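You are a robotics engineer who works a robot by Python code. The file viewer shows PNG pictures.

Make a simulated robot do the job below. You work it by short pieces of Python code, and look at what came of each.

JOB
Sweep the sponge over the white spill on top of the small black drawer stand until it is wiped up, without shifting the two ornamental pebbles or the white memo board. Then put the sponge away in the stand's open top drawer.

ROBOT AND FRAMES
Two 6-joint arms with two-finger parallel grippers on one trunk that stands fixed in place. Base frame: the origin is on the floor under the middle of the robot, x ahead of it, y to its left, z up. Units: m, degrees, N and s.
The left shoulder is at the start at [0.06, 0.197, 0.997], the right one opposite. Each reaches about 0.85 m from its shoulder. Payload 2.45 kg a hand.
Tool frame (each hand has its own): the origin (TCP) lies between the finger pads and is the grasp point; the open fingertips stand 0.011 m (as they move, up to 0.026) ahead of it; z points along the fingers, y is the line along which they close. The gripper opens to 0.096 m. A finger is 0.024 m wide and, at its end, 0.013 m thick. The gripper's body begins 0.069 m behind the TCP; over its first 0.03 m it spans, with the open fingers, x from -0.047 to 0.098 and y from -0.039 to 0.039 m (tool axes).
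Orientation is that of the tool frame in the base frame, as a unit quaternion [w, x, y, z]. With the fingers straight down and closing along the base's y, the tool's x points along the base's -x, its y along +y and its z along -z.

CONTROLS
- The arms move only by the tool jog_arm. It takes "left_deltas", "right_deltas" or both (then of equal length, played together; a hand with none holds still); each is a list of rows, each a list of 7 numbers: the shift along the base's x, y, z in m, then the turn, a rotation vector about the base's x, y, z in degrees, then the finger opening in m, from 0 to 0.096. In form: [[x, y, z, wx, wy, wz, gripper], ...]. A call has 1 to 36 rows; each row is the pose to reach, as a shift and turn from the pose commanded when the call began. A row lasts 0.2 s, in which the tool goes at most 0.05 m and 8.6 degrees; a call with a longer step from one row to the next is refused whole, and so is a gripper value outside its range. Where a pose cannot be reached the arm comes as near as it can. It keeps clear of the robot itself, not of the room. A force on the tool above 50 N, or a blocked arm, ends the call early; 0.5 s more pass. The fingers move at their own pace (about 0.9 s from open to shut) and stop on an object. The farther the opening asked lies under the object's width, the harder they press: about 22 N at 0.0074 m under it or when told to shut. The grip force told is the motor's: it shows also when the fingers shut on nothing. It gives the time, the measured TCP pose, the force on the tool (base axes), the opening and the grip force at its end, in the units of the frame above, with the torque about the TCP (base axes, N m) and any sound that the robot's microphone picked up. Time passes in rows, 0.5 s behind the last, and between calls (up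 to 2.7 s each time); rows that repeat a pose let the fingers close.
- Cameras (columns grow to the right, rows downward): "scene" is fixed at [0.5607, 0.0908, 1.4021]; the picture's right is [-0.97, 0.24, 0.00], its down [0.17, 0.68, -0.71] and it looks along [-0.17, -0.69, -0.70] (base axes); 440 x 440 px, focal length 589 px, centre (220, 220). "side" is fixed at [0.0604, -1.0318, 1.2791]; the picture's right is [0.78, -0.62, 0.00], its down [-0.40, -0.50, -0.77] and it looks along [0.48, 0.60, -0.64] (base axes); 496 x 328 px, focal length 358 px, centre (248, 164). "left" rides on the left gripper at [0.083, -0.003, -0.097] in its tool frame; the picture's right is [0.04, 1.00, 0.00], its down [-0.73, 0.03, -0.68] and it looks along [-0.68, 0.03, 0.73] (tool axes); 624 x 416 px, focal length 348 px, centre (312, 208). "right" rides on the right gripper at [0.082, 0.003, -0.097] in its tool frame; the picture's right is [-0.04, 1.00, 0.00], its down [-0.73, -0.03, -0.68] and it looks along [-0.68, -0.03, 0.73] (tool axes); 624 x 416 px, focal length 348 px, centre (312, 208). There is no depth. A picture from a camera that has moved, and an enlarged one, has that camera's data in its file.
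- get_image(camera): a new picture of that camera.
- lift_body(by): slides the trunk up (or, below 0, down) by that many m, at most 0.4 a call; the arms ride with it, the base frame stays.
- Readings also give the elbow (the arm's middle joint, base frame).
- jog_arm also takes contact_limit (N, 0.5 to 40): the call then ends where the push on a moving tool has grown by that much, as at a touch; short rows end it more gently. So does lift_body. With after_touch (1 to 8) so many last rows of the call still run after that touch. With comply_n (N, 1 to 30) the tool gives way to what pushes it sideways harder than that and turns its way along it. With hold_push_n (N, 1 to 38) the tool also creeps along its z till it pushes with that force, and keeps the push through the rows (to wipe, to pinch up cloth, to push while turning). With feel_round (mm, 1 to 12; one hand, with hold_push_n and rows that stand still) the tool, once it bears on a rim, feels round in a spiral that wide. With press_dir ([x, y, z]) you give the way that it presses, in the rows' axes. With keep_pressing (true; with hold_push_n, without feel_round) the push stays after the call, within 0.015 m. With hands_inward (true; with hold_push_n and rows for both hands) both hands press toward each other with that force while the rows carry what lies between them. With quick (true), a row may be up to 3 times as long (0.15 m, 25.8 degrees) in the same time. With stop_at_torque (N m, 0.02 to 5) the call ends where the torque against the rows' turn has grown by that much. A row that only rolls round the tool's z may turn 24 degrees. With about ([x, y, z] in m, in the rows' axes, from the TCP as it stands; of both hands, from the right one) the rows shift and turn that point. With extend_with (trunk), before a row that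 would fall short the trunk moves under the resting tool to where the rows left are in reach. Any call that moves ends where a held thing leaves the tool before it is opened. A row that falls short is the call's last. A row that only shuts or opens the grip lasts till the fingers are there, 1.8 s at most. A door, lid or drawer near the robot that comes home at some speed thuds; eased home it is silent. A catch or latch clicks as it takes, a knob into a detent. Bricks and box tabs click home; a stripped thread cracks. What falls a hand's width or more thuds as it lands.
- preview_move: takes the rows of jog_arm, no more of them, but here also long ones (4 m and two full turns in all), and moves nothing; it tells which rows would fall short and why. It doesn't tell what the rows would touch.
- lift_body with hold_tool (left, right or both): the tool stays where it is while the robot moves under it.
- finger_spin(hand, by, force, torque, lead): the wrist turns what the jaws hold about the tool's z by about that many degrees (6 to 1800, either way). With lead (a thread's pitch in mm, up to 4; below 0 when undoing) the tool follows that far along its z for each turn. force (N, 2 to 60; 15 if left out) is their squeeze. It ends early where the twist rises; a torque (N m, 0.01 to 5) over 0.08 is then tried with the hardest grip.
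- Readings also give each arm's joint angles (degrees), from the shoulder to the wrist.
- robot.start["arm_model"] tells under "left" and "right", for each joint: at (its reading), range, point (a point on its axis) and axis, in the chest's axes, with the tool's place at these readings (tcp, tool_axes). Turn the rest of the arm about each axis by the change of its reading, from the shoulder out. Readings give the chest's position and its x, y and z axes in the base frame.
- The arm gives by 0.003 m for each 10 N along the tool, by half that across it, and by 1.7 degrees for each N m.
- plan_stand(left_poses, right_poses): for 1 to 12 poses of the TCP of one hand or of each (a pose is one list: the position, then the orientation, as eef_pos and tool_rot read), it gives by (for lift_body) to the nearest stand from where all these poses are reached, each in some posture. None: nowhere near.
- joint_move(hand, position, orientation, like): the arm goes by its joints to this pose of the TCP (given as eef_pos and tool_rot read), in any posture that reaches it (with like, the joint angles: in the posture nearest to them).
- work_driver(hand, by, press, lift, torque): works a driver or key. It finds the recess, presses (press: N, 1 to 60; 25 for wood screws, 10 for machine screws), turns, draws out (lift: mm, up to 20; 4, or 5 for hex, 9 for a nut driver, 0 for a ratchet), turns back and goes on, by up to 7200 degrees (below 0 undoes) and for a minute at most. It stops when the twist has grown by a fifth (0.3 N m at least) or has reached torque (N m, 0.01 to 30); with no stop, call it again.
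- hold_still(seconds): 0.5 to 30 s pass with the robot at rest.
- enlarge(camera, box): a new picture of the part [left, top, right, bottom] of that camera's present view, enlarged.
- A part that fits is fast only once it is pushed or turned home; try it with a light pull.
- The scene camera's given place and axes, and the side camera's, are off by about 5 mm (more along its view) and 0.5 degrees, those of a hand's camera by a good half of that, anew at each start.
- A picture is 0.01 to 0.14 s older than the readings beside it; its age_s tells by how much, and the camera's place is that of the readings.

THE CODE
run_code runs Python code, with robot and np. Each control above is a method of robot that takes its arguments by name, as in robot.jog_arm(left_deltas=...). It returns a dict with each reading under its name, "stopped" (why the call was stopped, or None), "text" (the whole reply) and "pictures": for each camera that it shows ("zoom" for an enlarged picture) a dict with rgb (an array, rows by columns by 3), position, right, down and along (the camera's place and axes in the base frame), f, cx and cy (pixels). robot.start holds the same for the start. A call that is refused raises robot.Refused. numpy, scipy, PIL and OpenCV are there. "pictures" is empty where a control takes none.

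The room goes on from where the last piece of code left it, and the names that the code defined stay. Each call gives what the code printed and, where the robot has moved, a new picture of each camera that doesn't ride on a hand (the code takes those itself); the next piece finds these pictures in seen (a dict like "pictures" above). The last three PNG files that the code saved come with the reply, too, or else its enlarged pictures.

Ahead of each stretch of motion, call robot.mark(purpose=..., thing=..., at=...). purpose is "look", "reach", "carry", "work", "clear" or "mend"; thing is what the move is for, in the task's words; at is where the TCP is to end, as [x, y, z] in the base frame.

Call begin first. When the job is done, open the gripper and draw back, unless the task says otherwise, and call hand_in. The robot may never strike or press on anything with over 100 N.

Request:
begin()

```text
The code runs in /workdir/runs/start0.
time_s: 0.0
left_eef_pos: [0.4316, -0.0828, 0.9328]
left_tool_rot: [0.0, 0.0, 1.0, 0.0]
left_ft_force: [0.2, 0.1, 0.4]
left_ft_torque: [0.02, 0.02, 0.0]
left_width: 0.0958
left_grip_force: 0.0
left_joint angles: [-40.5, 43.0, 0.0, 89.9, -17.2, 61.6, 50.7]
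left_elbow: [0.2511, 0.1185, 1.2601]
right_eef_pos: [0.18, -0.5575, 0.8816]
right_tool_rot: [0.0, -0.001, 1.0, 0.0]
right_ft_force: [0.4, -0.3, 0.5]
right_ft_torque: [-0.04, 0.0, 0.01]
right_width: 0.0961
right_grip_force: 0.0
right_joint angles: [68.4, 3.9, 0.0, 115.3, -10.8, 42.6, -61.5]
right_elbow: [0.0816, -0.3622, 1.2915]
trunk travel left (down, up): [-0.472, 0.118]
chest position: [-0.0003, -0.0008, 0.995]
chest axes: [[1.0, 0.0002, -0.0004], [-0.0002, 1.0, 0.0], [0.0004, 0.0, 1.0]]
at 0 s; pictures: scene, side
```

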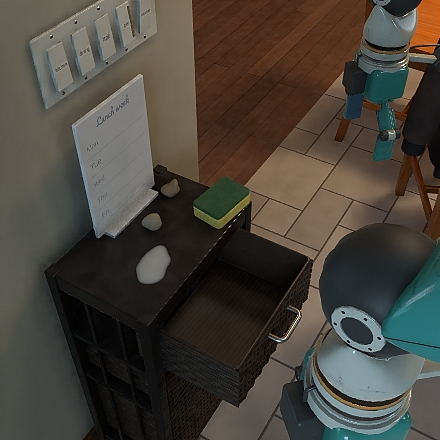

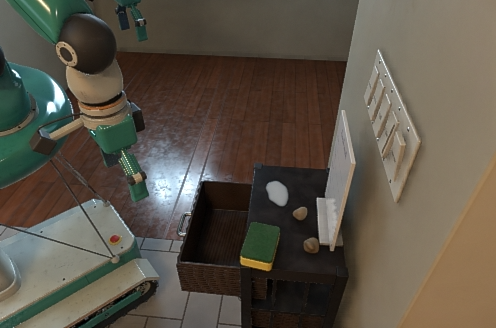

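```python
from PIL import Image
import json
print(robot.start.keys())
print(robot.start['arm_model'])
P={}
for c in ['scene','side','left','right']:
    r=robot.get_image(camera=c)
    P[c]=r['pictures'][c]
    print(c,{k:v for k,v in P[c].items() if k!='rgb'})
    Image.fromarray(P[c]['rgb']).save(f'{c}0.png')
z1=robot.enlarge(camera='scene',box=[100,150,270,320])['pictures']['zoom']
z2=robot.enlarge(camera='side',box=[220,160,360,300])['pictures']['zoom']
for z in (z1,z2): print({k:(v if k!='rgb' else v.shape) for k,v in z.items()})
Image.fromarray(z1['rgb']).save('z1.png');Image.fromarray(z2['rgb']).save('z2.png')
```

```text
dict_keys(['stopped', 'text', 'time_s', 'left_eef_pos', 'left_tool_rot', 'left_ft_force', 'left_ft_torque', 'left_width', 'left_grip_force', 'left_joint angles', 'left_elbow', 'right_eef_pos', 'right_tool_rot', 'right_ft_force', 'right_ft_torque', 'right_width', 'right_grip_force', 'right_joint angles', 'right_elbow', 'trunk travel left (down, up)', 'chest position', 'chest axes', 'pictures', 'arm_model'])
{'left': {'at': [-40.51, 42.96, 0.0, 89.88, -17.21, 61.59, 50.66], 'range': [[-129.0, 129.0], [-84.0, 118.0], [0.0, 0.0], [2.0, 147.0], [-164.0, 164.0], [-115.0, 115.0], [-172.0, 172.0]], 'point': [[0.0597, 0.143, -0.147], [0.0596, 0.1972, 0.0015], [0.1116, 0.1807, 0.0858], [0.2527, 0.1179, 0.2656], [0.3219, 0.05, 0.2521], [0.4301, -0.082, 0.16], [0.4301, -0.0821, 0.09]], 'axis': [[-0.0004, 0.3429, 0.9394], [0.6498, 0.7141, -0.2605], [0.0, 0.0, 0.0], [0.6498, 0.7141, -0.2605], [-0.5577, 0.6807, 0.4751], [0.7735, 0.6338, -0.0001], [-0.0004, 0.0007, 1.0]], 'slides': [False, False, False, False, False, False, False], 'tcp': [0.4302, -0.0822, -0.0616], 'tool_axes': [[-1.0, 0.0001, -0.0004], [0.0001, 1.0, -0.0007], [0.0004, -0.0007, -1.0]]}, 'right':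 {'at': [68.36, 3.86, 0.0, 115.26, -10.81, 42.63, -61.55], 'range': [[-129.0, 129.0], [-84.0, 118.0], [0.0, 0.0], [2.0, 147.0], [-164.0, 164.0], [-115.0, 115.0], [-172.0, 172.0]], 'point': [[0.0597, -0.1429, -0.147], [0.0596, -0.1971, 0.0015], [0.0621, -0.2374, 0.0935], [0.0809, -0.3614, 0.2946], [0.1167, -0.4415, 0.2511], [0.1792, -0.5571, 0.1085], [0.1792, -0.5572, 0.0385]], 'axis': [[0.0004, 0.3429, -0.9394], [0.9295, 0.3465, 0.1268], [0.0, 0.0, 0.0], [0.9295, 0.3465, 0.1268], [0.3225, -0.5959, -0.7354], [0.8793, 0.4762, -0.0003], [0.0, -0.0006, -1.0]], 'slides': [False, False, False, False, False, False, False], 'tcp': [0.1792, -0.5573, -0.1131], 'tool_axes': [[-1.0, 0.0003, 0.0], [0.0003, 1.0, -0.0006], [0.0, -0.0006, -1.0]]}}
scene {'position': array([0.5607, 0.0908, 1.4021]), 'right': array([-0.9699,  0.2433,  0.    ]), 'down': array([ 0.1714,  0.6831, -0.71  ]), 'along': array([-0.1727, -0.6886, -0.7042]), 'f': 589.4, 'cx': 220.0, 'cy': 220.0, 'age_s': 0.05}
side {'position': array([ 0.0604, -1.0318,  1.2791]), 'right': array([ 0.7806, -0.625 ,  0.    ]), 'down': array([-0.4002, -0.4998, -0.7681]), 'along': array([ 0.4801,  0.5996, -0.6403]), 'f': 358.2, 'cx': 248.0, 'cy': 164.0, 'age_s': 0.069}
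left {'position': array([ 0.3475, -0.0827,  1.0287]), 'right': array([-0.0399,  0.9992, -0.0015]), 'down': array([0.7331, 0.0302, 0.6794]), 'along': array([ 0.679 ,  0.026 , -0.7337]), 'f': 347.7, 'cx': 312.0, 'cy': 208.0, 'age_s': 0.027}
right {'position': array([ 0.0975, -0.5538,  0.9782]), 'right': array([ 0.0412,  0.9992, -0.0016]), 'down': array([ 0.7347, -0.0292,  0.6777]), 'along': array([ 0.6772, -0.0291, -0.7353]), 'f': 347.7, 'cx': 312.0, 'cy': 208.0, 'age_s': 0.015}
{'position': array([0.5607, 0.0908, 1.4021]), 'right': array([-0.9699,  0.2433,  0.    ]), 'down': array([ 0.1714,  0.6831, -0.71  ]), 'along': array([-0.1727, -0.6886, -0.7042]), 'f': 1525.4, 'cx': 310.6, 'cy': 181.2, 'age_s': 0.05, 'rgb': (440, 440, 3)}
{'position': array([ 0.0604, -1.0318,  1.2791]), 'right': array([ 0.7806, -0.625 ,  0.    ]), 'down': array([-0.4002, -0.4998, -0.7681]), 'along': array([ 0.4801,  0.5996, -0.6403]), 'f': 839.2, 'cx': 149.6, 'cy': 9.4, 'age_s': 0.069, 'rgb': (328, 496, 3)}
at 0 s; pictures: right0.png, z1.png, z2.png
```

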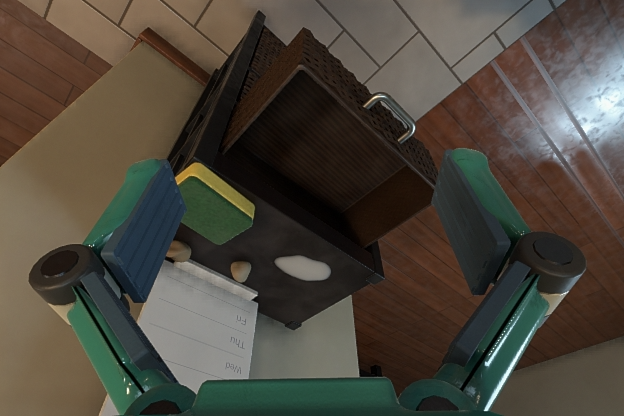

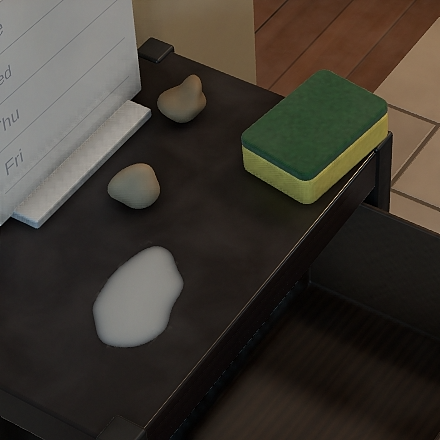

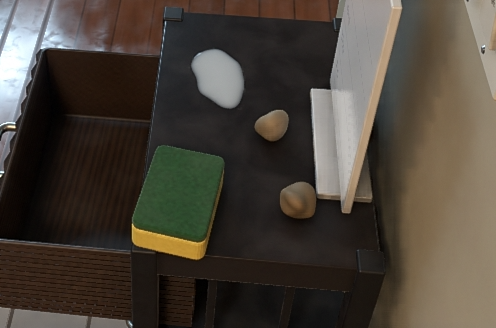

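```python
def zoom(cam,box,name,scale=2):
    z=robot.enlarge(camera=cam,box=box)['pictures']['zoom']
    im=Image.fromarray(z['rgb']); im=im.resize((im.width*scale,im.height*scale),Image.BICUBIC)
    a=(np.array(im)/255.)**0.7*255
    Image.fromarray(a.astype(np.uint8)).save(name)
    z=dict(z); z['rgb']=np.array(im)
    for k in ('f','cx','cy'): z[k]=z[k]*scale
    return z
A=zoom('scene',[180,165,265,250],'a.png')
B=zoom('side',[215,205,320,275],'b.png')
C=zoom('right',[145,150,295,250],'c.png')
for z in (A,B,C): print({k:(v if k!='rgb' else v.shape) for k,v in z.items()})
```

```text
{'position': array([0.5607, 0.0908, 1.4021]), 'right': array([-0.9699,  0.2433,  0.    ]), 'down': array([ 0.1714,  0.6831, -0.71  ]), 'along': array([-0.1727, -0.6886, -0.7042]), 'f': 6101.8, 'cx': 414.2, 'cy': 569.4, 'age_s': 0.05, 'rgb': (880, 880, 3)}
{'position': array([ 0.0604, -1.0318,  1.2791]), 'right': array([ 0.7806, -0.625 ,  0.    ]), 'down': array([-0.4002, -0.4998, -0.7681]), 'along': array([ 0.4801,  0.5996, -0.6403]), 'f': 3356.6, 'cx': 313.2, 'cy': -384.2, 'age_s': 0.069, 'rgb': (656, 992, 3)}
{'position': array([ 0.0975, -0.5538,  0.9782]), 'right': array([ 0.0412,  0.9992, -0.0016]), 'down': array([ 0.7347, -0.0292,  0.6777]), 'along': array([ 0.6772, -0.0291, -0.7353]), 'f': 2893.2, 'cx': 1389.4, 'cy': 482.6, 'age_s': 0.015, 'rgb': (832, 1248, 3)}
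at 0 s; pictures: a.png, b.png, c.png
```

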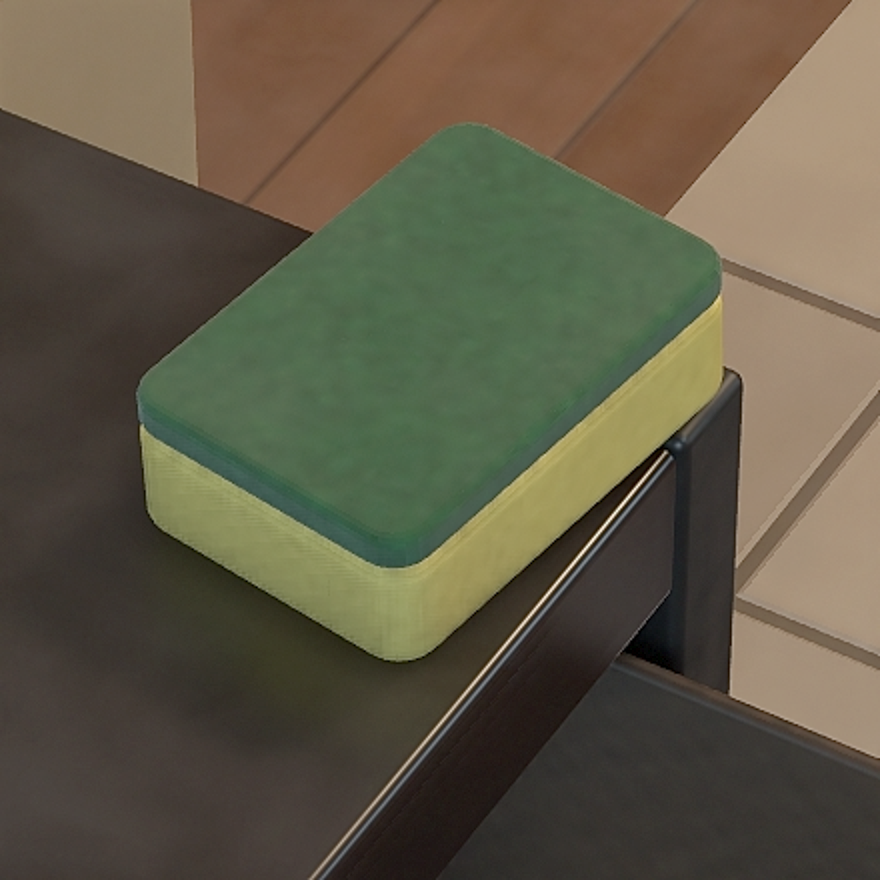

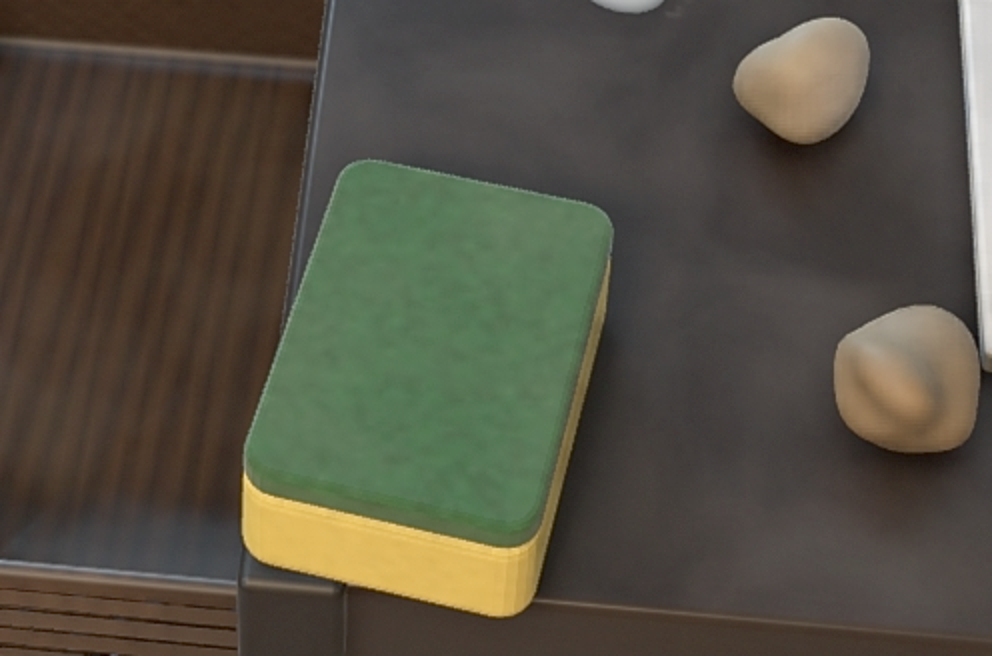

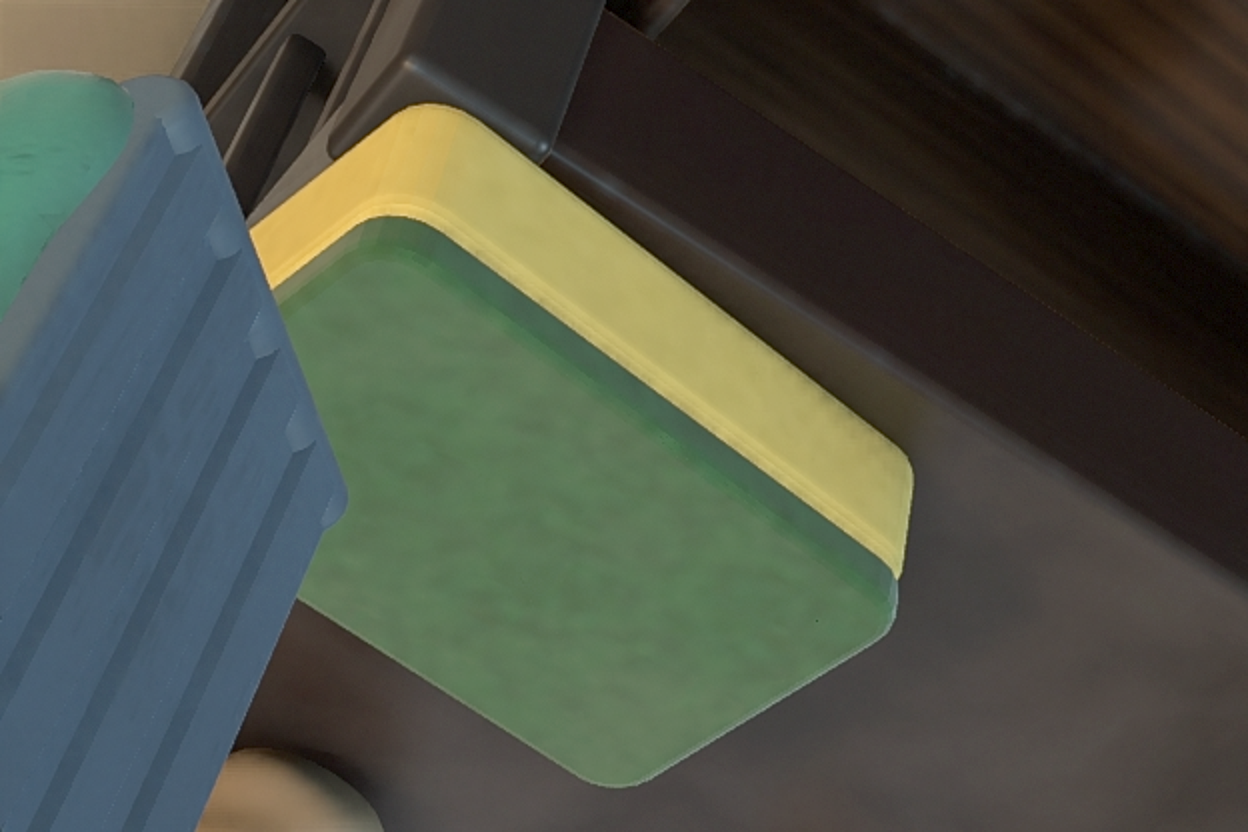

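```python
def ray(c,u,v):
    d=np.array(c['along'])+(u-c['cx'])/c['f']*np.array(c['right'])+(v-c['cy'])/c['f']*np.array(c['down'])
    return np.array(c['position']),d/np.linalg.norm(d)
def tri(*obs):
    M=np.zeros((3,3));b=np.zeros(3);R=[]
    for c,u,v in obs:
        o,d=ray(c,u,v);m=np.eye(3)-np.outer(d,d);M+=m;b+=m@o;R.append((o,m))
    p=np.linalg.solve(M,b)
    return p.round(4),[round(float(np.linalg.norm(m@(p-o))),4) for o,m in R]
def onz(c,u,v,z):
    o,d=ray(c,u,v);return o+d*(z-o[2])/d[2]
def proj(c,p):
    d=np.array(p)-c['position'];z=d@c['along']
    return np.array([c['cx']+c['f']*(d@c['right'])/z,c['cy']+c['f']*(d@c['down'])/z])
print(tri((A,735,250),(B,236,470),(C,375,235)))
print(tri((A,400,552),(B,350,150),(C,910,620)))
print(tri((A,125,392),(B,620,207),(C,615,802)))
print(tri((A,465,110),(B,530,535)))
D=zoom('scene',[30,140,240,350],'d.png')
E=zoom('side',[160,150,370,300],'e.png')
F=zoom('right',[150,150,420,340],'f.png')
```

```text
(array([ 0.3137, -0.6855,  0.6852]), [0.0093, 0.0027, 0.0074])
(array([ 0.3894, -0.6298,  0.6815]), [0.0098, 0.0036, 0.0071])
(array([ 0.4263, -0.6811,  0.6816]), [0.0106, 0.0042, 0.0072])
(array([ 0.3508, -0.7324,  0.68  ]), [0.0062, 0.0062])
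at 0 s; pictures: d.png, e.png, f.png
```

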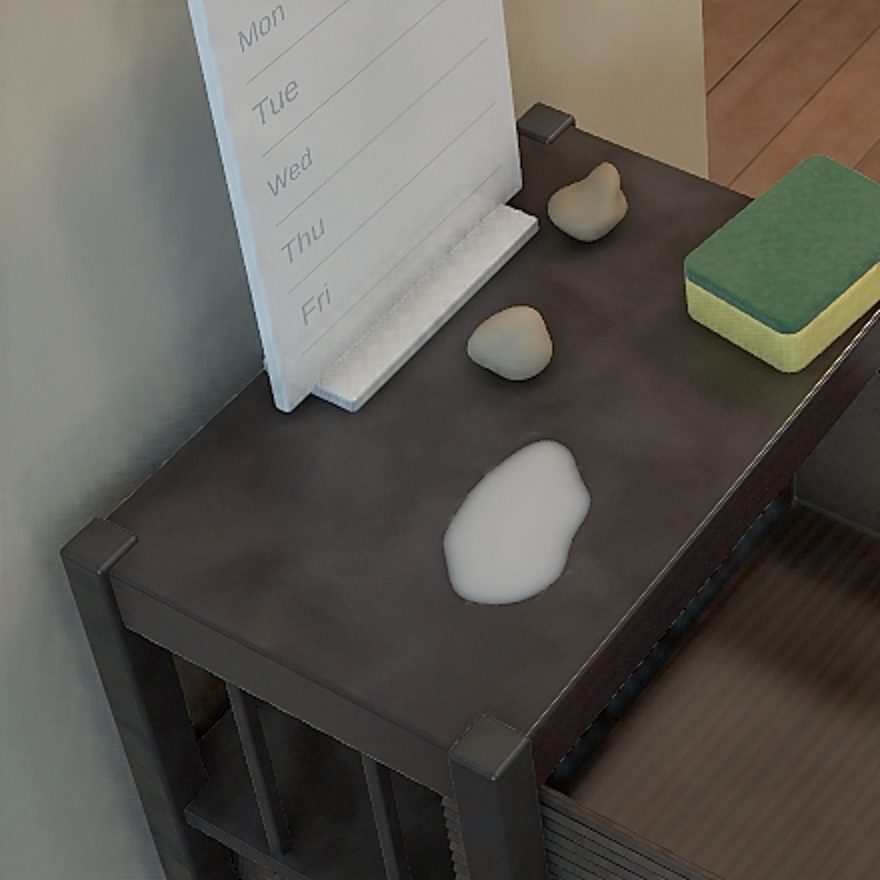

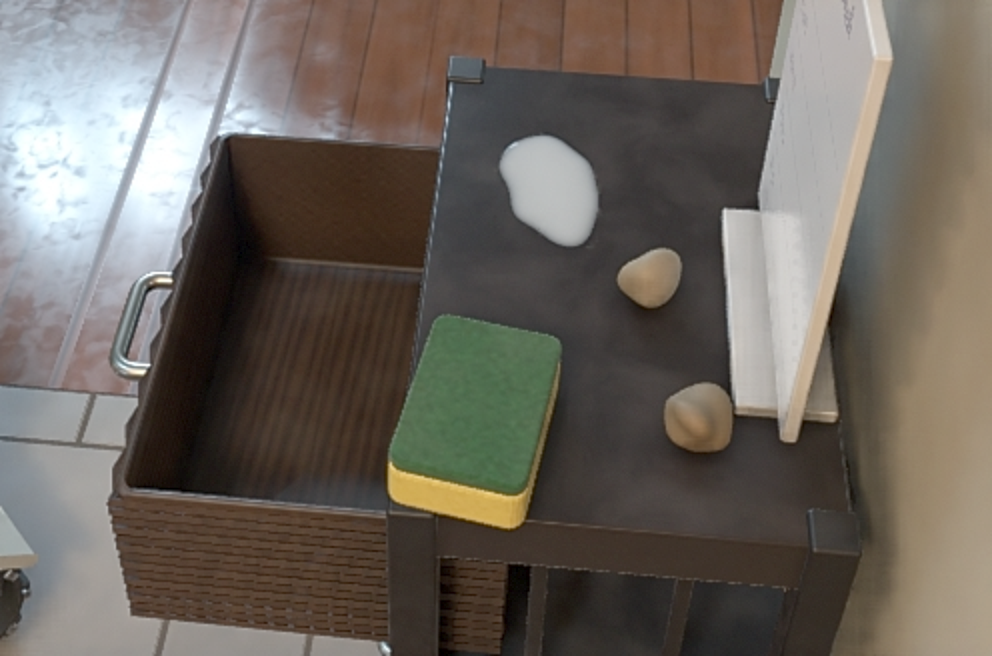

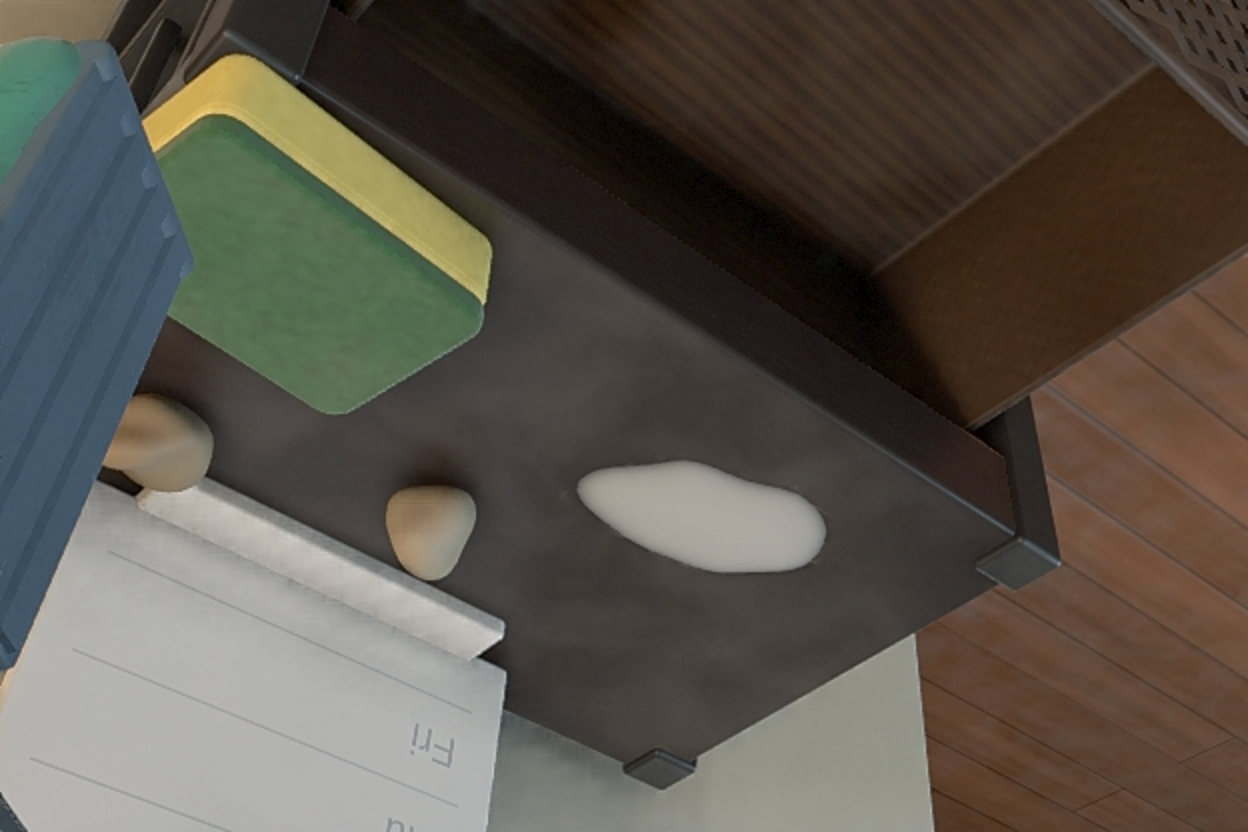

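```python
from scipy.optimize import least_squares
from scipy.spatial.transform import Rotation as Rot
import cv2
for z,n in ((A,'scene'),(D,'scene'),(B,'side'),(E,'side'),(C,'right'),(F,'right')): z['n']=n
for n in P: P[n]['n']=n
def blob(c,seed):
    g=c['rgb'].astype(float).mean(2); th=g[seed[1],seed[0]]*0.6
    n,l=cv2.connectedComponents((g>th).astype(np.uint8)); m=(l==l[seed[1],seed[0]]).astype(np.uint8)
    cs,_=cv2.findContours(m,cv2.RETR_EXTERNAL,cv2.CHAIN_APPROX_NONE)
    ys,xs=np.nonzero(m); return (xs.mean(),ys.mean()),cs[0][:,0,:]
sD,sE,sF=blob(D,(516,523)),blob(E,(551,189)),blob(F,(703,517))
print(sD[0],sE[0],sF[0])
obs={'s0':[(A,735,250),(B,236,470),(C,375,235)],'s1':[(A,400,552),(B,350,150),(C,910,620)],'s2':[(A,125,392),(B,620,207),(C,615,802)],'s3':[(A,465,110),(B,530,535)],
'postFL':[(D,490,747),(E,466,67),(F,1018,563)],'postBL':[(D,99,543),(F,660,769)],'postBR':[(D,546,119),(E,834,532)],
'peb1':[(D,511,343),(E,651,278),(F,431,528)],'peb2':[(D,588,204),(E,698,417),(F,160,443)],
'spill':[(D,*sD[0]),(E,*sE[0]),(F,*sF[0])],'baseL':[(D,353,402),(E,723,210),(F,503,627)],'baseR':[(D,538,220),(E,735,405)],
'postFRcorner':[(A,738,378),(B,243,585),(C,410,62)],
'drawerFL':[(P['scene'],239,371),(E,227,137),(P['right'],435,186)],
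'drawerFR':[(P['scene'],309,260),(E,124,491),(P['right'],301,67)],
'boardTR':[(P['scene'],142,76),(E,875,59)],
}
names=['scene','side','right']
def adj(c,x):
    i=names.index(c['n']); R=Rot.from_rotvec(x[6*i+3:6*i+6]).as_matrix()
    d=dict(c); d['position']=c['position']+x[6*i:6*i+3]
    for k in ('right','down','along'): d[k]=R@c[k]
    return d
keys=list(obs)
p0=np.array([tri(*obs[k])[0] for k in keys])
def res(x):
    r=[]
    for i,n in enumerate(names):
        s=0.6 if n=='right' else 1
        r+=list(x[6*i:6*i+3]/(0.004*s))+list(x[6*i+3:6*i+6]/(np.radians(0.35)*s))
    for j,k in enumerate(keys):
        p=x[18+3*j:21+3*j]
        for c,u,v in obs[k]:
            cc=adj(c,x); dist=np.linalg.norm(p-cc['position'])
            sg=0.0025 if k[:3] in('dra','boa','peb') else 0.001
            r+=list((proj(cc,p)-[u,v])/cc['f']*dist/sg)
    return np.array(r)
sol=least_squares(res,np.r_[np.zeros(18),p0.ravel()],loss='soft_l1');X=sol.x
print(X[:18].reshape(3,6).round(4), np.abs(sol.fun).max(), np.sqrt((sol.fun**2).mean()))
pts={k:X[18+3*j:21+3*j] for j,k in enumerate(keys)}
for k in keys: print(k,pts[k].round(4),tri(*[(adj(c,X),u,v) for c,u,v in obs[k]])[1])
```

```text
(np.float64(516.5857840070079), np.float64(525.9299211613064)) (np.float64(550.6148274953911), np.float64(187.740452989202)) (np.float64(706.6531922931621), np.float64(516.8970802525771))
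[[ 0.0018 -0.0021  0.0014 -0.0102 -0.0044  0.0039]
 [ 0.0004  0.     -0.001  -0.0022  0.0005 -0.0027]
 [-0.0008  0.0007 -0.0001  0.0009  0.001   0.0013]] 4.9718362026355525 0.5991801141373545
s0 [ 0.3161 -0.6905  0.6875] [0.0005, 0.0005, 0.0001]
s1 [ 0.3918 -0.6346  0.6836] [0.0003, 0.0004, 0.0001]
s2 [ 0.4291 -0.6859  0.6835] [0.0007, 0.0005, 0.0003]
s3 [ 0.3533 -0.7407  0.6869] [0.0, 0.0]
postFL [ 0.546  -0.4736  0.655 ] [0.0, 0.0001, 0.0001]
postBL [ 0.6828 -0.6109  0.6559] [0.0003, 0.0003]
postBR [ 0.4641 -0.8309  0.6557] [0.0003, 0.0003]
peb1 [ 0.5047 -0.674   0.6645] [0.0004, 0.0009, 0.0005]
peb2 [ 0.4571 -0.7518  0.666 ] [0.0008, 0.0006, 0.0009]
spill [ 0.5185 -0.5823  0.6517] [0.0004, 0.0009, 0.0008]
baseL [ 0.5745 -0.6607  0.6588] [0.0006, 0.0005, 0.0008]
baseR [ 0.4801 -0.7556  0.6594] [0.0, 0.0]
postFRcorner [ 0.3137 -0.6944  0.6526] [0.0002, 0.0001, 0.0002]
drawerFL [ 0.4204 -0.3876  0.59  ] [0.0012, 0.0075, 0.0074]
drawerFR [ 0.238  -0.5713  0.6001] [0.0003, 0.0003, 0.0005]
boardTR [ 0.4841 -0.7826  0.8945] [0.0001, 0.0001]
at 0 s; pictures: none, as the robot has not moved
```

```python
ang=np.arctan2(*(pts['postBL']-pts['postBR'])[[1,0]]);print(np.degrees(ang))
U=np.array([np.cos(ang),np.sin(ang),0]);V=np.array([np.sin(ang),-np.cos(ang),0]);O=np.array([0.3137,-0.6944,0])
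def uv(p): p=np.array(p);return np.array([(p-O)@U,(p-O)@V,p[2]])
def W(u,v,z): return O+u*U+v*V+np.array([0,0,z])
for k in keys: print(k,uv(pts[k]).round(4))
def ortho(c,z,name=None,ur=(-0.05,0.38),vr=(-0.2,0.25),s=2000):
    us=np.arange(ur[0],ur[1],1/s);vs=np.arange(vr[0],vr[1],1/s)
    uu,vv=np.meshgrid(us,vs)
    p=O+uu[...,None]*U+vv[...,None]*V+np.array([0,0,z])-c['position']
    d=p@c['along'];mx=c['cx']+c['f']*(p@c['right'])/d;my=c['cy']+c['f']*(p@c['down'])/d
    im=cv2.remap(c['rgb'],(mx-.5).astype(np.float32),(my-.5).astype(np.float32),cv2.INTER_LINEAR)
    im=((im/255.)**0.7*255).astype(np.uint8)
    for u in np.arange(-0.05,0.4,0.05):
        x=int(round((u-ur[0])*s));cv2.line(im,(x,0),(x,im.shape[0]),(0,160,255),1);cv2.putText(im,f'{u:.2f}',(x+2,12),0,0.4,(255,255,0))
    for v in np.arange(-0.2,0.3,0.05):
        y=int(round((v-vr[0])*s));cv2.line(im,(0,y),(im.shape[1],y),(0,160,255),1);cv2.putText(im,f'{v:.2f}',(2,y-2),0,0.4,(255,255,0))
    if name: Image.fromarray(im).save(name)
    return im
ortho(adj(D,X),0.651,'o1.png',vr=(-0.05,0.25));ortho(adj(E,X),0.651,'o2.png',vr=(-0.05,0.25));ortho(adj(E,X),0.600,'o3.png')
for c,s_ in ((D,sD),(E,sE),(F,sF)):
    q=np.array([uv(onz(adj(c,X),u,v,0.6517)) for u,v in s_[1]]);print(q.min(0),q.max(0))
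spillpoly=q
```

```text
45.17529544124623
s0 [ 0.0044 -0.0011  0.6875]
s1 [0.0975 0.0132 0.6836]
s2 [0.0874 0.0759 0.6835]
s3 [-0.0049  0.0608  0.6869]
postFL [0.3204 0.0092 0.655 ]
postBL [0.3194 0.2029 0.6559]
postBR [0.0093 0.2029 0.6557]
peb1 [0.1491 0.1211 0.6645]
peb2 [0.0603 0.1422 0.666 ]
spill [0.2239 0.0662 0.6517]
baseL [0.2078 0.1612 0.6588]
baseR [0.0739 0.1612 0.6594]
postFRcorner [-0.      0.      0.6526]
drawerFL [ 0.2929 -0.1406  0.59  ]
drawerFR [ 0.034  -0.1405  0.6001]
boardTR [0.0576 0.1831 0.8945]
[0.17846433 0.0370409  0.6517    ] [0.26488699 0.09314667 0.6517    ]
[0.18009468 0.03569209 0.6517    ] [0.26624945 0.09154595 0.6517    ]
[0.1808456  0.03765259 0.6517    ] [0.26805188 0.09451846 0.6517    ]
at 0 s; pictures: o1.png, o2.png, o3.png
```

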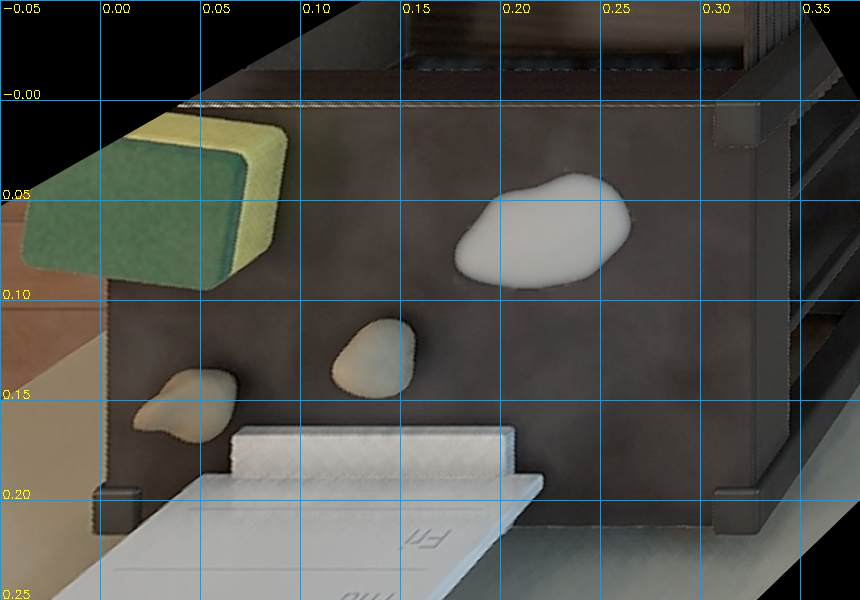

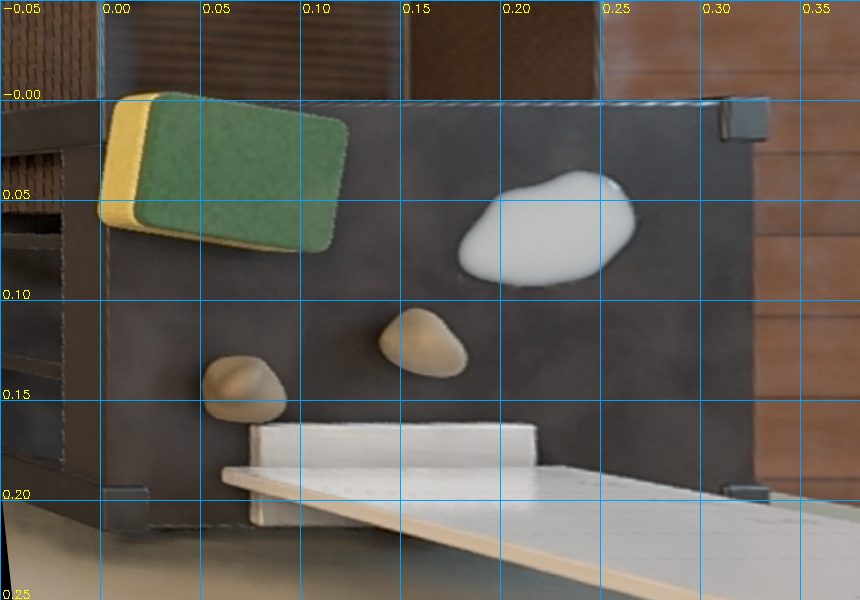

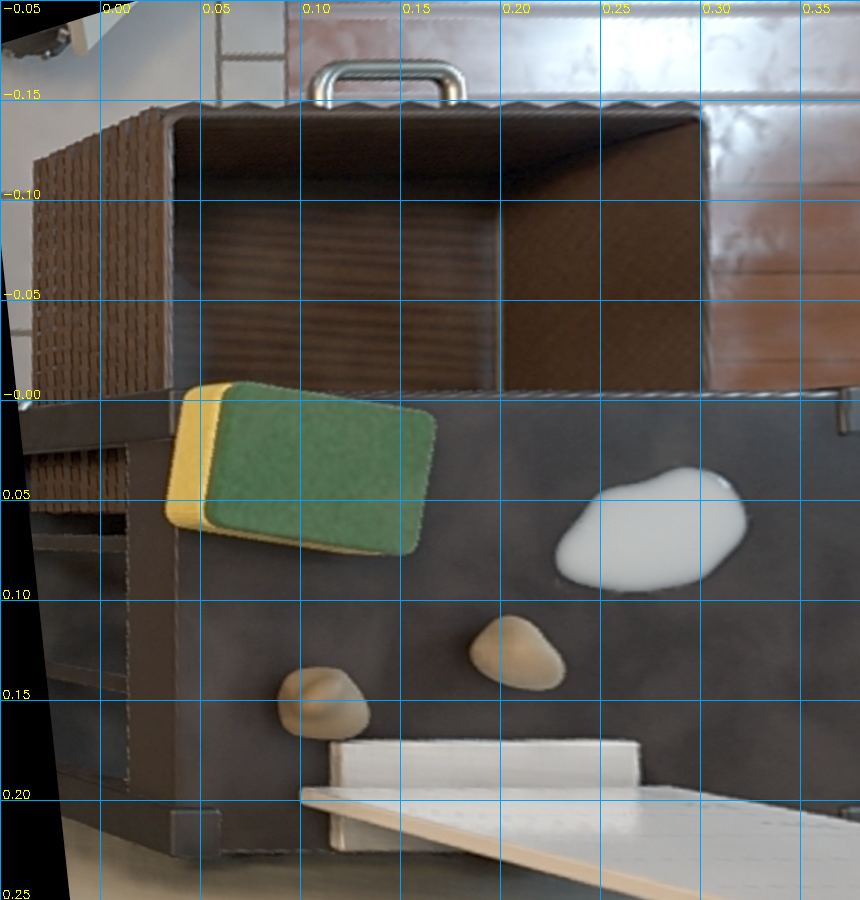

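```python
G1=zoom('scene',[300,0,440,170],'g1.png');G2=zoom('side',[20,60,230,210],'g2.png')
R0=Rot.from_quat([0,1,0,0])
def q_of(R): x,y,z,w=R.as_quat();return [w,x,y,z]
def R_of(q): return Rot.from_quat([q[1],q[2],q[3],q[0]])
def Ryaw(d): return Rot.from_euler('z',d,degrees=True)*R0
sc=np.mean([pts[k] for k in ('s0','s1','s2','s3')],0);print(sc,uv(sc))
poses=[list(sc)+q_of(Ryaw(36.2)),list(W(0.28,0.065,0.68))+q_of(Ryaw(40)),list(W(0.18,-0.07,0.52))+q_of(Ryaw(45))]
print(robot.plan_stand(right_poses=[[float(x) for x in p] for p in poses])['text'])
p0_=np.array(robot.start['right_eef_pos'])
rows=[list(sc+[0,0,0.08]-p0_)+[0,0,36.2,0.09],list(sc-p0_)+[0,0,36.2,0.09],list(W(0.28,0.065,0.68)-p0_)+[0,0,40,0.06],list(W(0.18,-0.07,0.72)-p0_)+[0,0,45,0.06],list(W(0.18,-0.07,0.515)-p0_)+[0,0,45,0.06]]
print(robot.preview_move(right_deltas=[[float(x) for x in r] for r in rows])['text'])
```

```text
[ 0.37258761 -0.68793789  0.68539295] [0.0460956  0.03721163 0.68539295]
by: None
every row is in reach
at 0 s; pictures: scene, side, g1.png, g2.png
```

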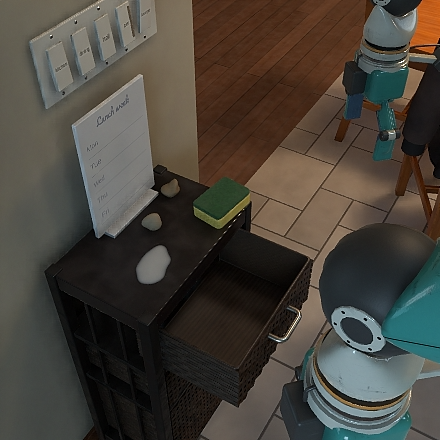

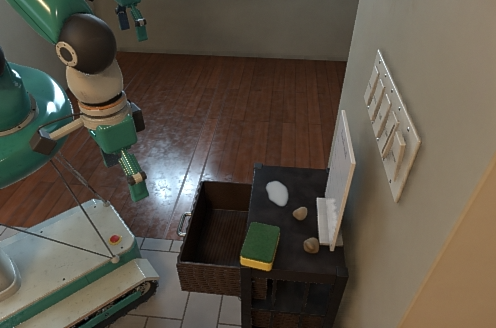

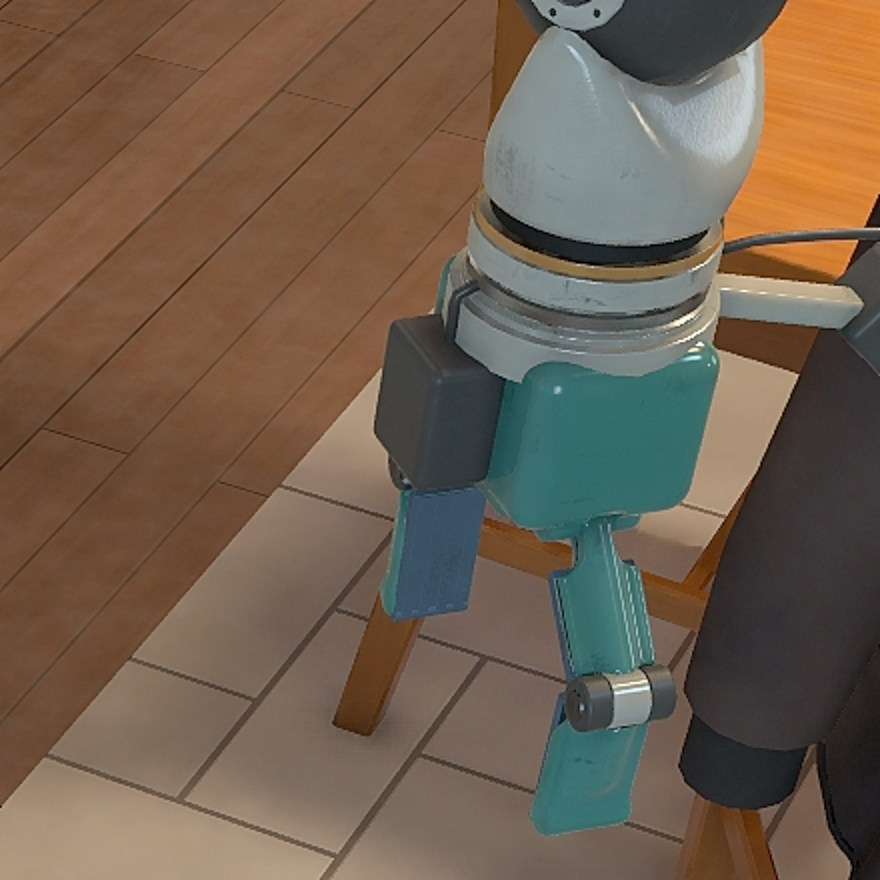

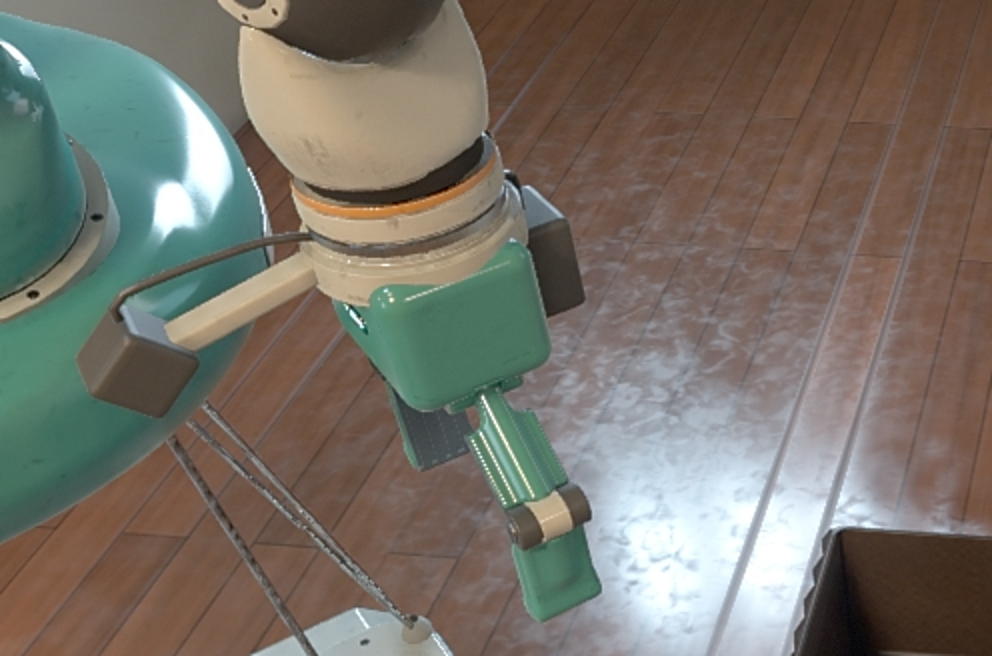

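```python
from scipy.interpolate import PchipInterpolator
cmd={'p':np.array(robot.start['right_eef_pos'],float),'R':R_of(robot.start['right_tool_rot']),'g':0.096}
def rows_to(wps,speed=0.15,n=None,wmax=30):
    ps=[cmd['p']]+[np.array(w[0],float) for w in wps]
    rv=[np.zeros(3)]+[(w[1]*cmd['R'].inv()).as_rotvec(degrees=True) for w in wps]
    gs=[cmd['g']]+[w[2] for w in wps]
    Y=np.c_[np.array(ps)-cmd['p'],np.array(rv),gs]
    dt=np.maximum(np.maximum(np.linalg.norm(np.diff(Y[:,:3],axis=0),axis=1)/speed,np.linalg.norm(np.diff(Y[:,3:6],axis=0),axis=1)/wmax),1e-3)
    t=np.r_[0,np.cumsum(dt)]
    n=n or max(2,int(np.ceil(t[-1]*1.3/0.2)))
    s=np.arange(1,n+1)/n; s=0.4*s+0.6*(3*s*s-2*s**3)
    return [[float(x) for x in r] for r in PchipInterpolator(t,Y)(s*t[-1])]
def show(r): print({k:r[k] for k in r if k.startswith('right') or k in('stopped','time_s')}); print([l for l in r['text'].split('\n') if not l.startswith(('left','right','chest'))])
def go(wps,speed=0.15,n=None,extra=None,**kw):
    rows=rows_to(wps,speed,n)
    for r_ in rows: r_[6]=min(0.096,max(0,r_[6]))
    if extra is not None: rows.append(rows[-1][:6]+[extra])
    r=robot.jog_arm(right_deltas=rows,**kw)
    cmd['R']=wps[-1][1];cmd['g']=rows[-1][6]
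    cmd['p']=np.array(wps[-1][0],float) if not(r['stopped'] or kw) else np.array(r['right_eef_pos'],float)
    show(r);return r
a=np.array([np.cos(np.radians(36.2)),np.sin(np.radians(36.2)),0])
Rg=Rot.from_rotvec(np.cross([0,0,1],a)*np.radians(2.2))*Ryaw(36.2)
nrm=-Rg.as_matrix()[:,2];print(nrm)
robot.mark(purpose='reach',thing='sponge',at=[float(x) for x in sc])
r=go([(sc+nrm*0.11+np.array([-0.04,0.027,0]),Rot.from_rotvec(np.cross([0,0,1],a)*np.radians(2))*Ryaw(32),0.092),(sc+nrm*0.06,Rg,0.092)],speed=0.17)
H=robot.get_image(camera='right')['pictures']['right'];H['n']='right'
im=cv2.resize(H['rgb'],None,fx=2,fy=2,interpolation=cv2.INTER_CUBIC)
for k in pts:
    u,v=proj(H,pts[k])*2
    if abs(u)<3000 and abs(v)<3000: cv2.circle(im,(int(u),int(v)),3,(255,0,0),-1)
Image.fromarray(im).save('h.png')
```

```text
[0.03097744 0.02267206 0.99926292]
{'stopped': None, 'time_s': 2.7, 'right_eef_pos': [0.3739, -0.6857, 0.7446], 'right_tool_rot': [-0.018, -0.307, 0.952, -0.007], 'right_ft_force': [-0.5, -0.4, 0.5], 'right_ft_torque': [0.01, -0.01, 0.0], 'right_width': 0.0917, 'right_grip_force': 0.1, 'right_joint angles': [55.5, 50.4, 0.0, 56.3, -16.0, 57.3, -84.2], 'right_elbow': [0.2202, -0.4776, 1.0906], "right joints allow a turn about the tool's z of": [250.0, -80.0]}
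['time_s: 2.7', 'trunk travel left (down, up): [-0.472, 0.118]']
at 3 s; pictures: scene, side, h.png
```

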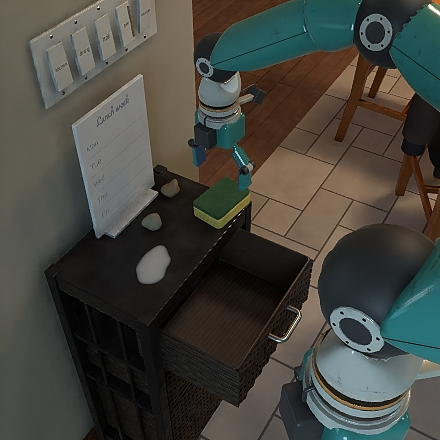

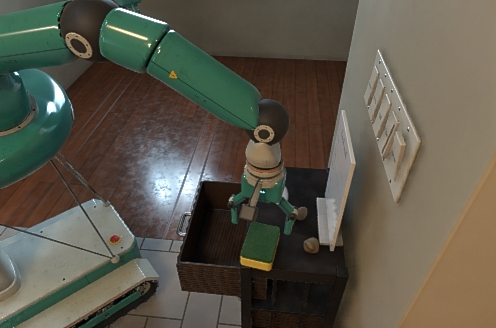

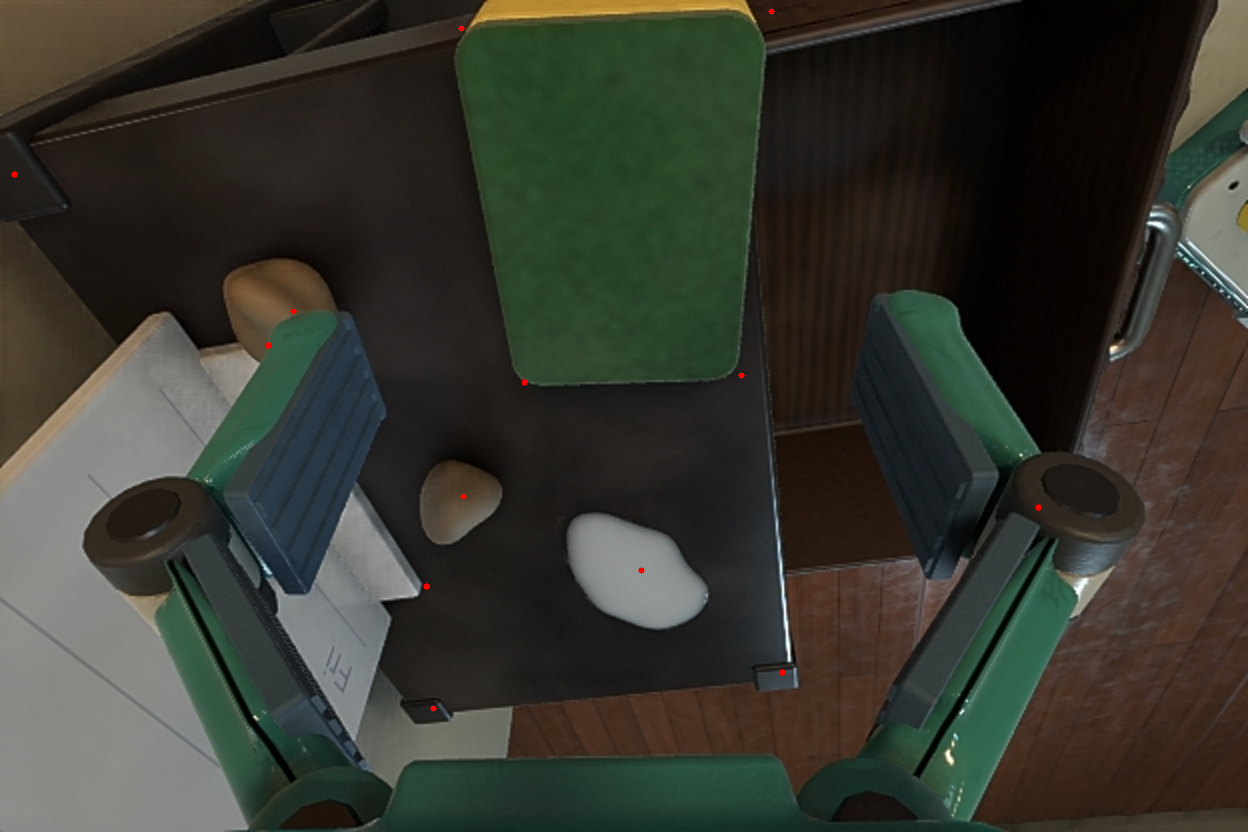

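```python
H2=dict(H);H2['rgb']=im
for k in('f','cx','cy'):H2[k]=H[k]*2
H2['Rt']=H['Rt']=R_of(r['right_tool_rot']).as_matrix()
for c in (C,F,P['right']): c['Rt']=R_of(robot.start['right_tool_rot']).as_matrix()
def adj(c,x):
    i=names.index(c['n']); T=c.get('Rt',np.eye(3)); R=Rot.from_rotvec(T@x[6*i+3:6*i+6]).as_matrix()
    d=dict(c); d['position']=c['position']+T@x[6*i:6*i+3]
    for k in ('right','down','along'): d[k]=R@c[k]
    return d
for k,o in {'s0':(768,13),'s1':(737,379),'s2':(516,387),'s3':(448,29),'postFL':(774,676),'postBL':(426,711),'peb1':(459,500),'spill':(634,573),'baseL':(420,589)}.items(): obs[k].append((H2,*o))
obs['drawerFL']=obs['drawerFL'][:2]
sol=least_squares(res,np.r_[np.zeros(18),p0.ravel()],loss='soft_l1');X=sol.x
print(X[:18].reshape(3,6).round(4), np.abs(sol.fun).max(), np.sqrt((sol.fun**2).mean()))
pts={k:X[18+3*j:21+3*j] for j,k in enumerate(keys)}
for k in keys: print(k,pts[k].round(4),uv(pts[k]).round(4))
sc=np.mean([pts[k] for k in ('s0','s1','s2','s3')],0);print(sc,uv(sc))
# finger tip corners seen by the hand camera, in the tool frame
tcp=np.array(r['right_eef_pos']);T=H['Rt']
for (u,v,x) in((350,313,0.012),(386,414,-0.012),(877,295,0.012),(851,395,-0.012)):
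    o,d=ray(adj(H2,X),u,v);o=T.T@(o-tcp);d=T.T@d;print((o+d*(x-o[0])/d[0]).round(4))
print('sponge in tool',T.T@(sc-tcp))
```

```text
[[ 0.0048 -0.0011  0.0029 -0.0113 -0.0062  0.0017]
 [ 0.001  -0.0001 -0.0001 -0.0015 -0.0003 -0.0055]
 [-0.0014  0.0005  0.0008  0.0006 -0.0016 -0.0013]] 1.8485695518345249 0.4016038357111532
s0 [ 0.318  -0.6905  0.6887] [5.800e-03 3.000e-04 6.887e-01]
s1 [ 0.394  -0.6348  0.6846] [0.0989 0.015  0.6846]
s2 [ 0.4316 -0.6863  0.6846] [0.0888 0.0779 0.6846]
s3 [ 0.3555 -0.7413  0.6879] [-0.0038  0.0627  0.6879]
postFL [ 0.5494 -0.4744  0.6557] [0.3222 0.0121 0.6557]
postBL [ 0.6859 -0.612   0.6571] [0.3208 0.2059 0.6571]
postBR [ 0.4662 -0.8317  0.6568] [0.0101 0.2049 0.6568]
peb1 [ 0.5071 -0.6743  0.6657] [0.1506 0.123  0.6657]
peb2 [ 0.4594 -0.7523  0.6671] [0.0616 0.1442 0.6671]
spill [ 0.5214 -0.5831  0.6526] [0.2254 0.0688 0.6526]
baseL [ 0.5772 -0.6614  0.6597] [0.2092 0.1636 0.6597]
baseR [ 0.4824 -0.7563  0.6605] [0.075  0.1633 0.6605]
postFRcorner [ 0.316  -0.6946  0.6536] [0.0015 0.0018 0.6536]
drawerFL [ 0.4269 -0.3817  0.6013] [ 0.3016 -0.1402  0.6013]
drawerFR [ 0.2407 -0.5715  0.601 ] [ 0.0357 -0.1385  0.601 ]
boardTR [ 0.486  -0.7836  0.8958] [0.0582 0.1851 0.8958]
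[ 0.37478308 -0.68823349  0.68645782] [0.04743362 0.03897719 0.68645782]
[ 0.012  -0.0498  0.008 ]
[-0.012  -0.0495  0.0071]
[0.012  0.0448 0.0086]
[-0.012   0.0448  0.0091]
sponge in tool [-0.00147779 -0.00243985  0.05813411]
at 3 s; pictures: none, as the robot has not moved
```

```python
def zoomm(cam,box,name,marks):
    z=zoom(cam,box,name);z['n']=cam;z=adj(z,X)
    im=np.array(Image.open(name))
    for p in marks:
        u,v=proj(z,p);cv2.circle(im,(int(u),int(v)),3,(255,0,0),-1)
    Image.fromarray(im).save(name);return z
mk=[tcp+T@np.array([x,y,0.013]) for x in(-.012,.012) for y in(-.046,.046)]+[pts[k] for k in('s0','s1','s2','s3')]
Z1=zoomm('scene',[170,130,275,235],'a.png',mk);Z2=zoomm('side',[205,190,331,274],'b.png',mk)
```

```text
at 3 s; pictures: a.png, b.png
```

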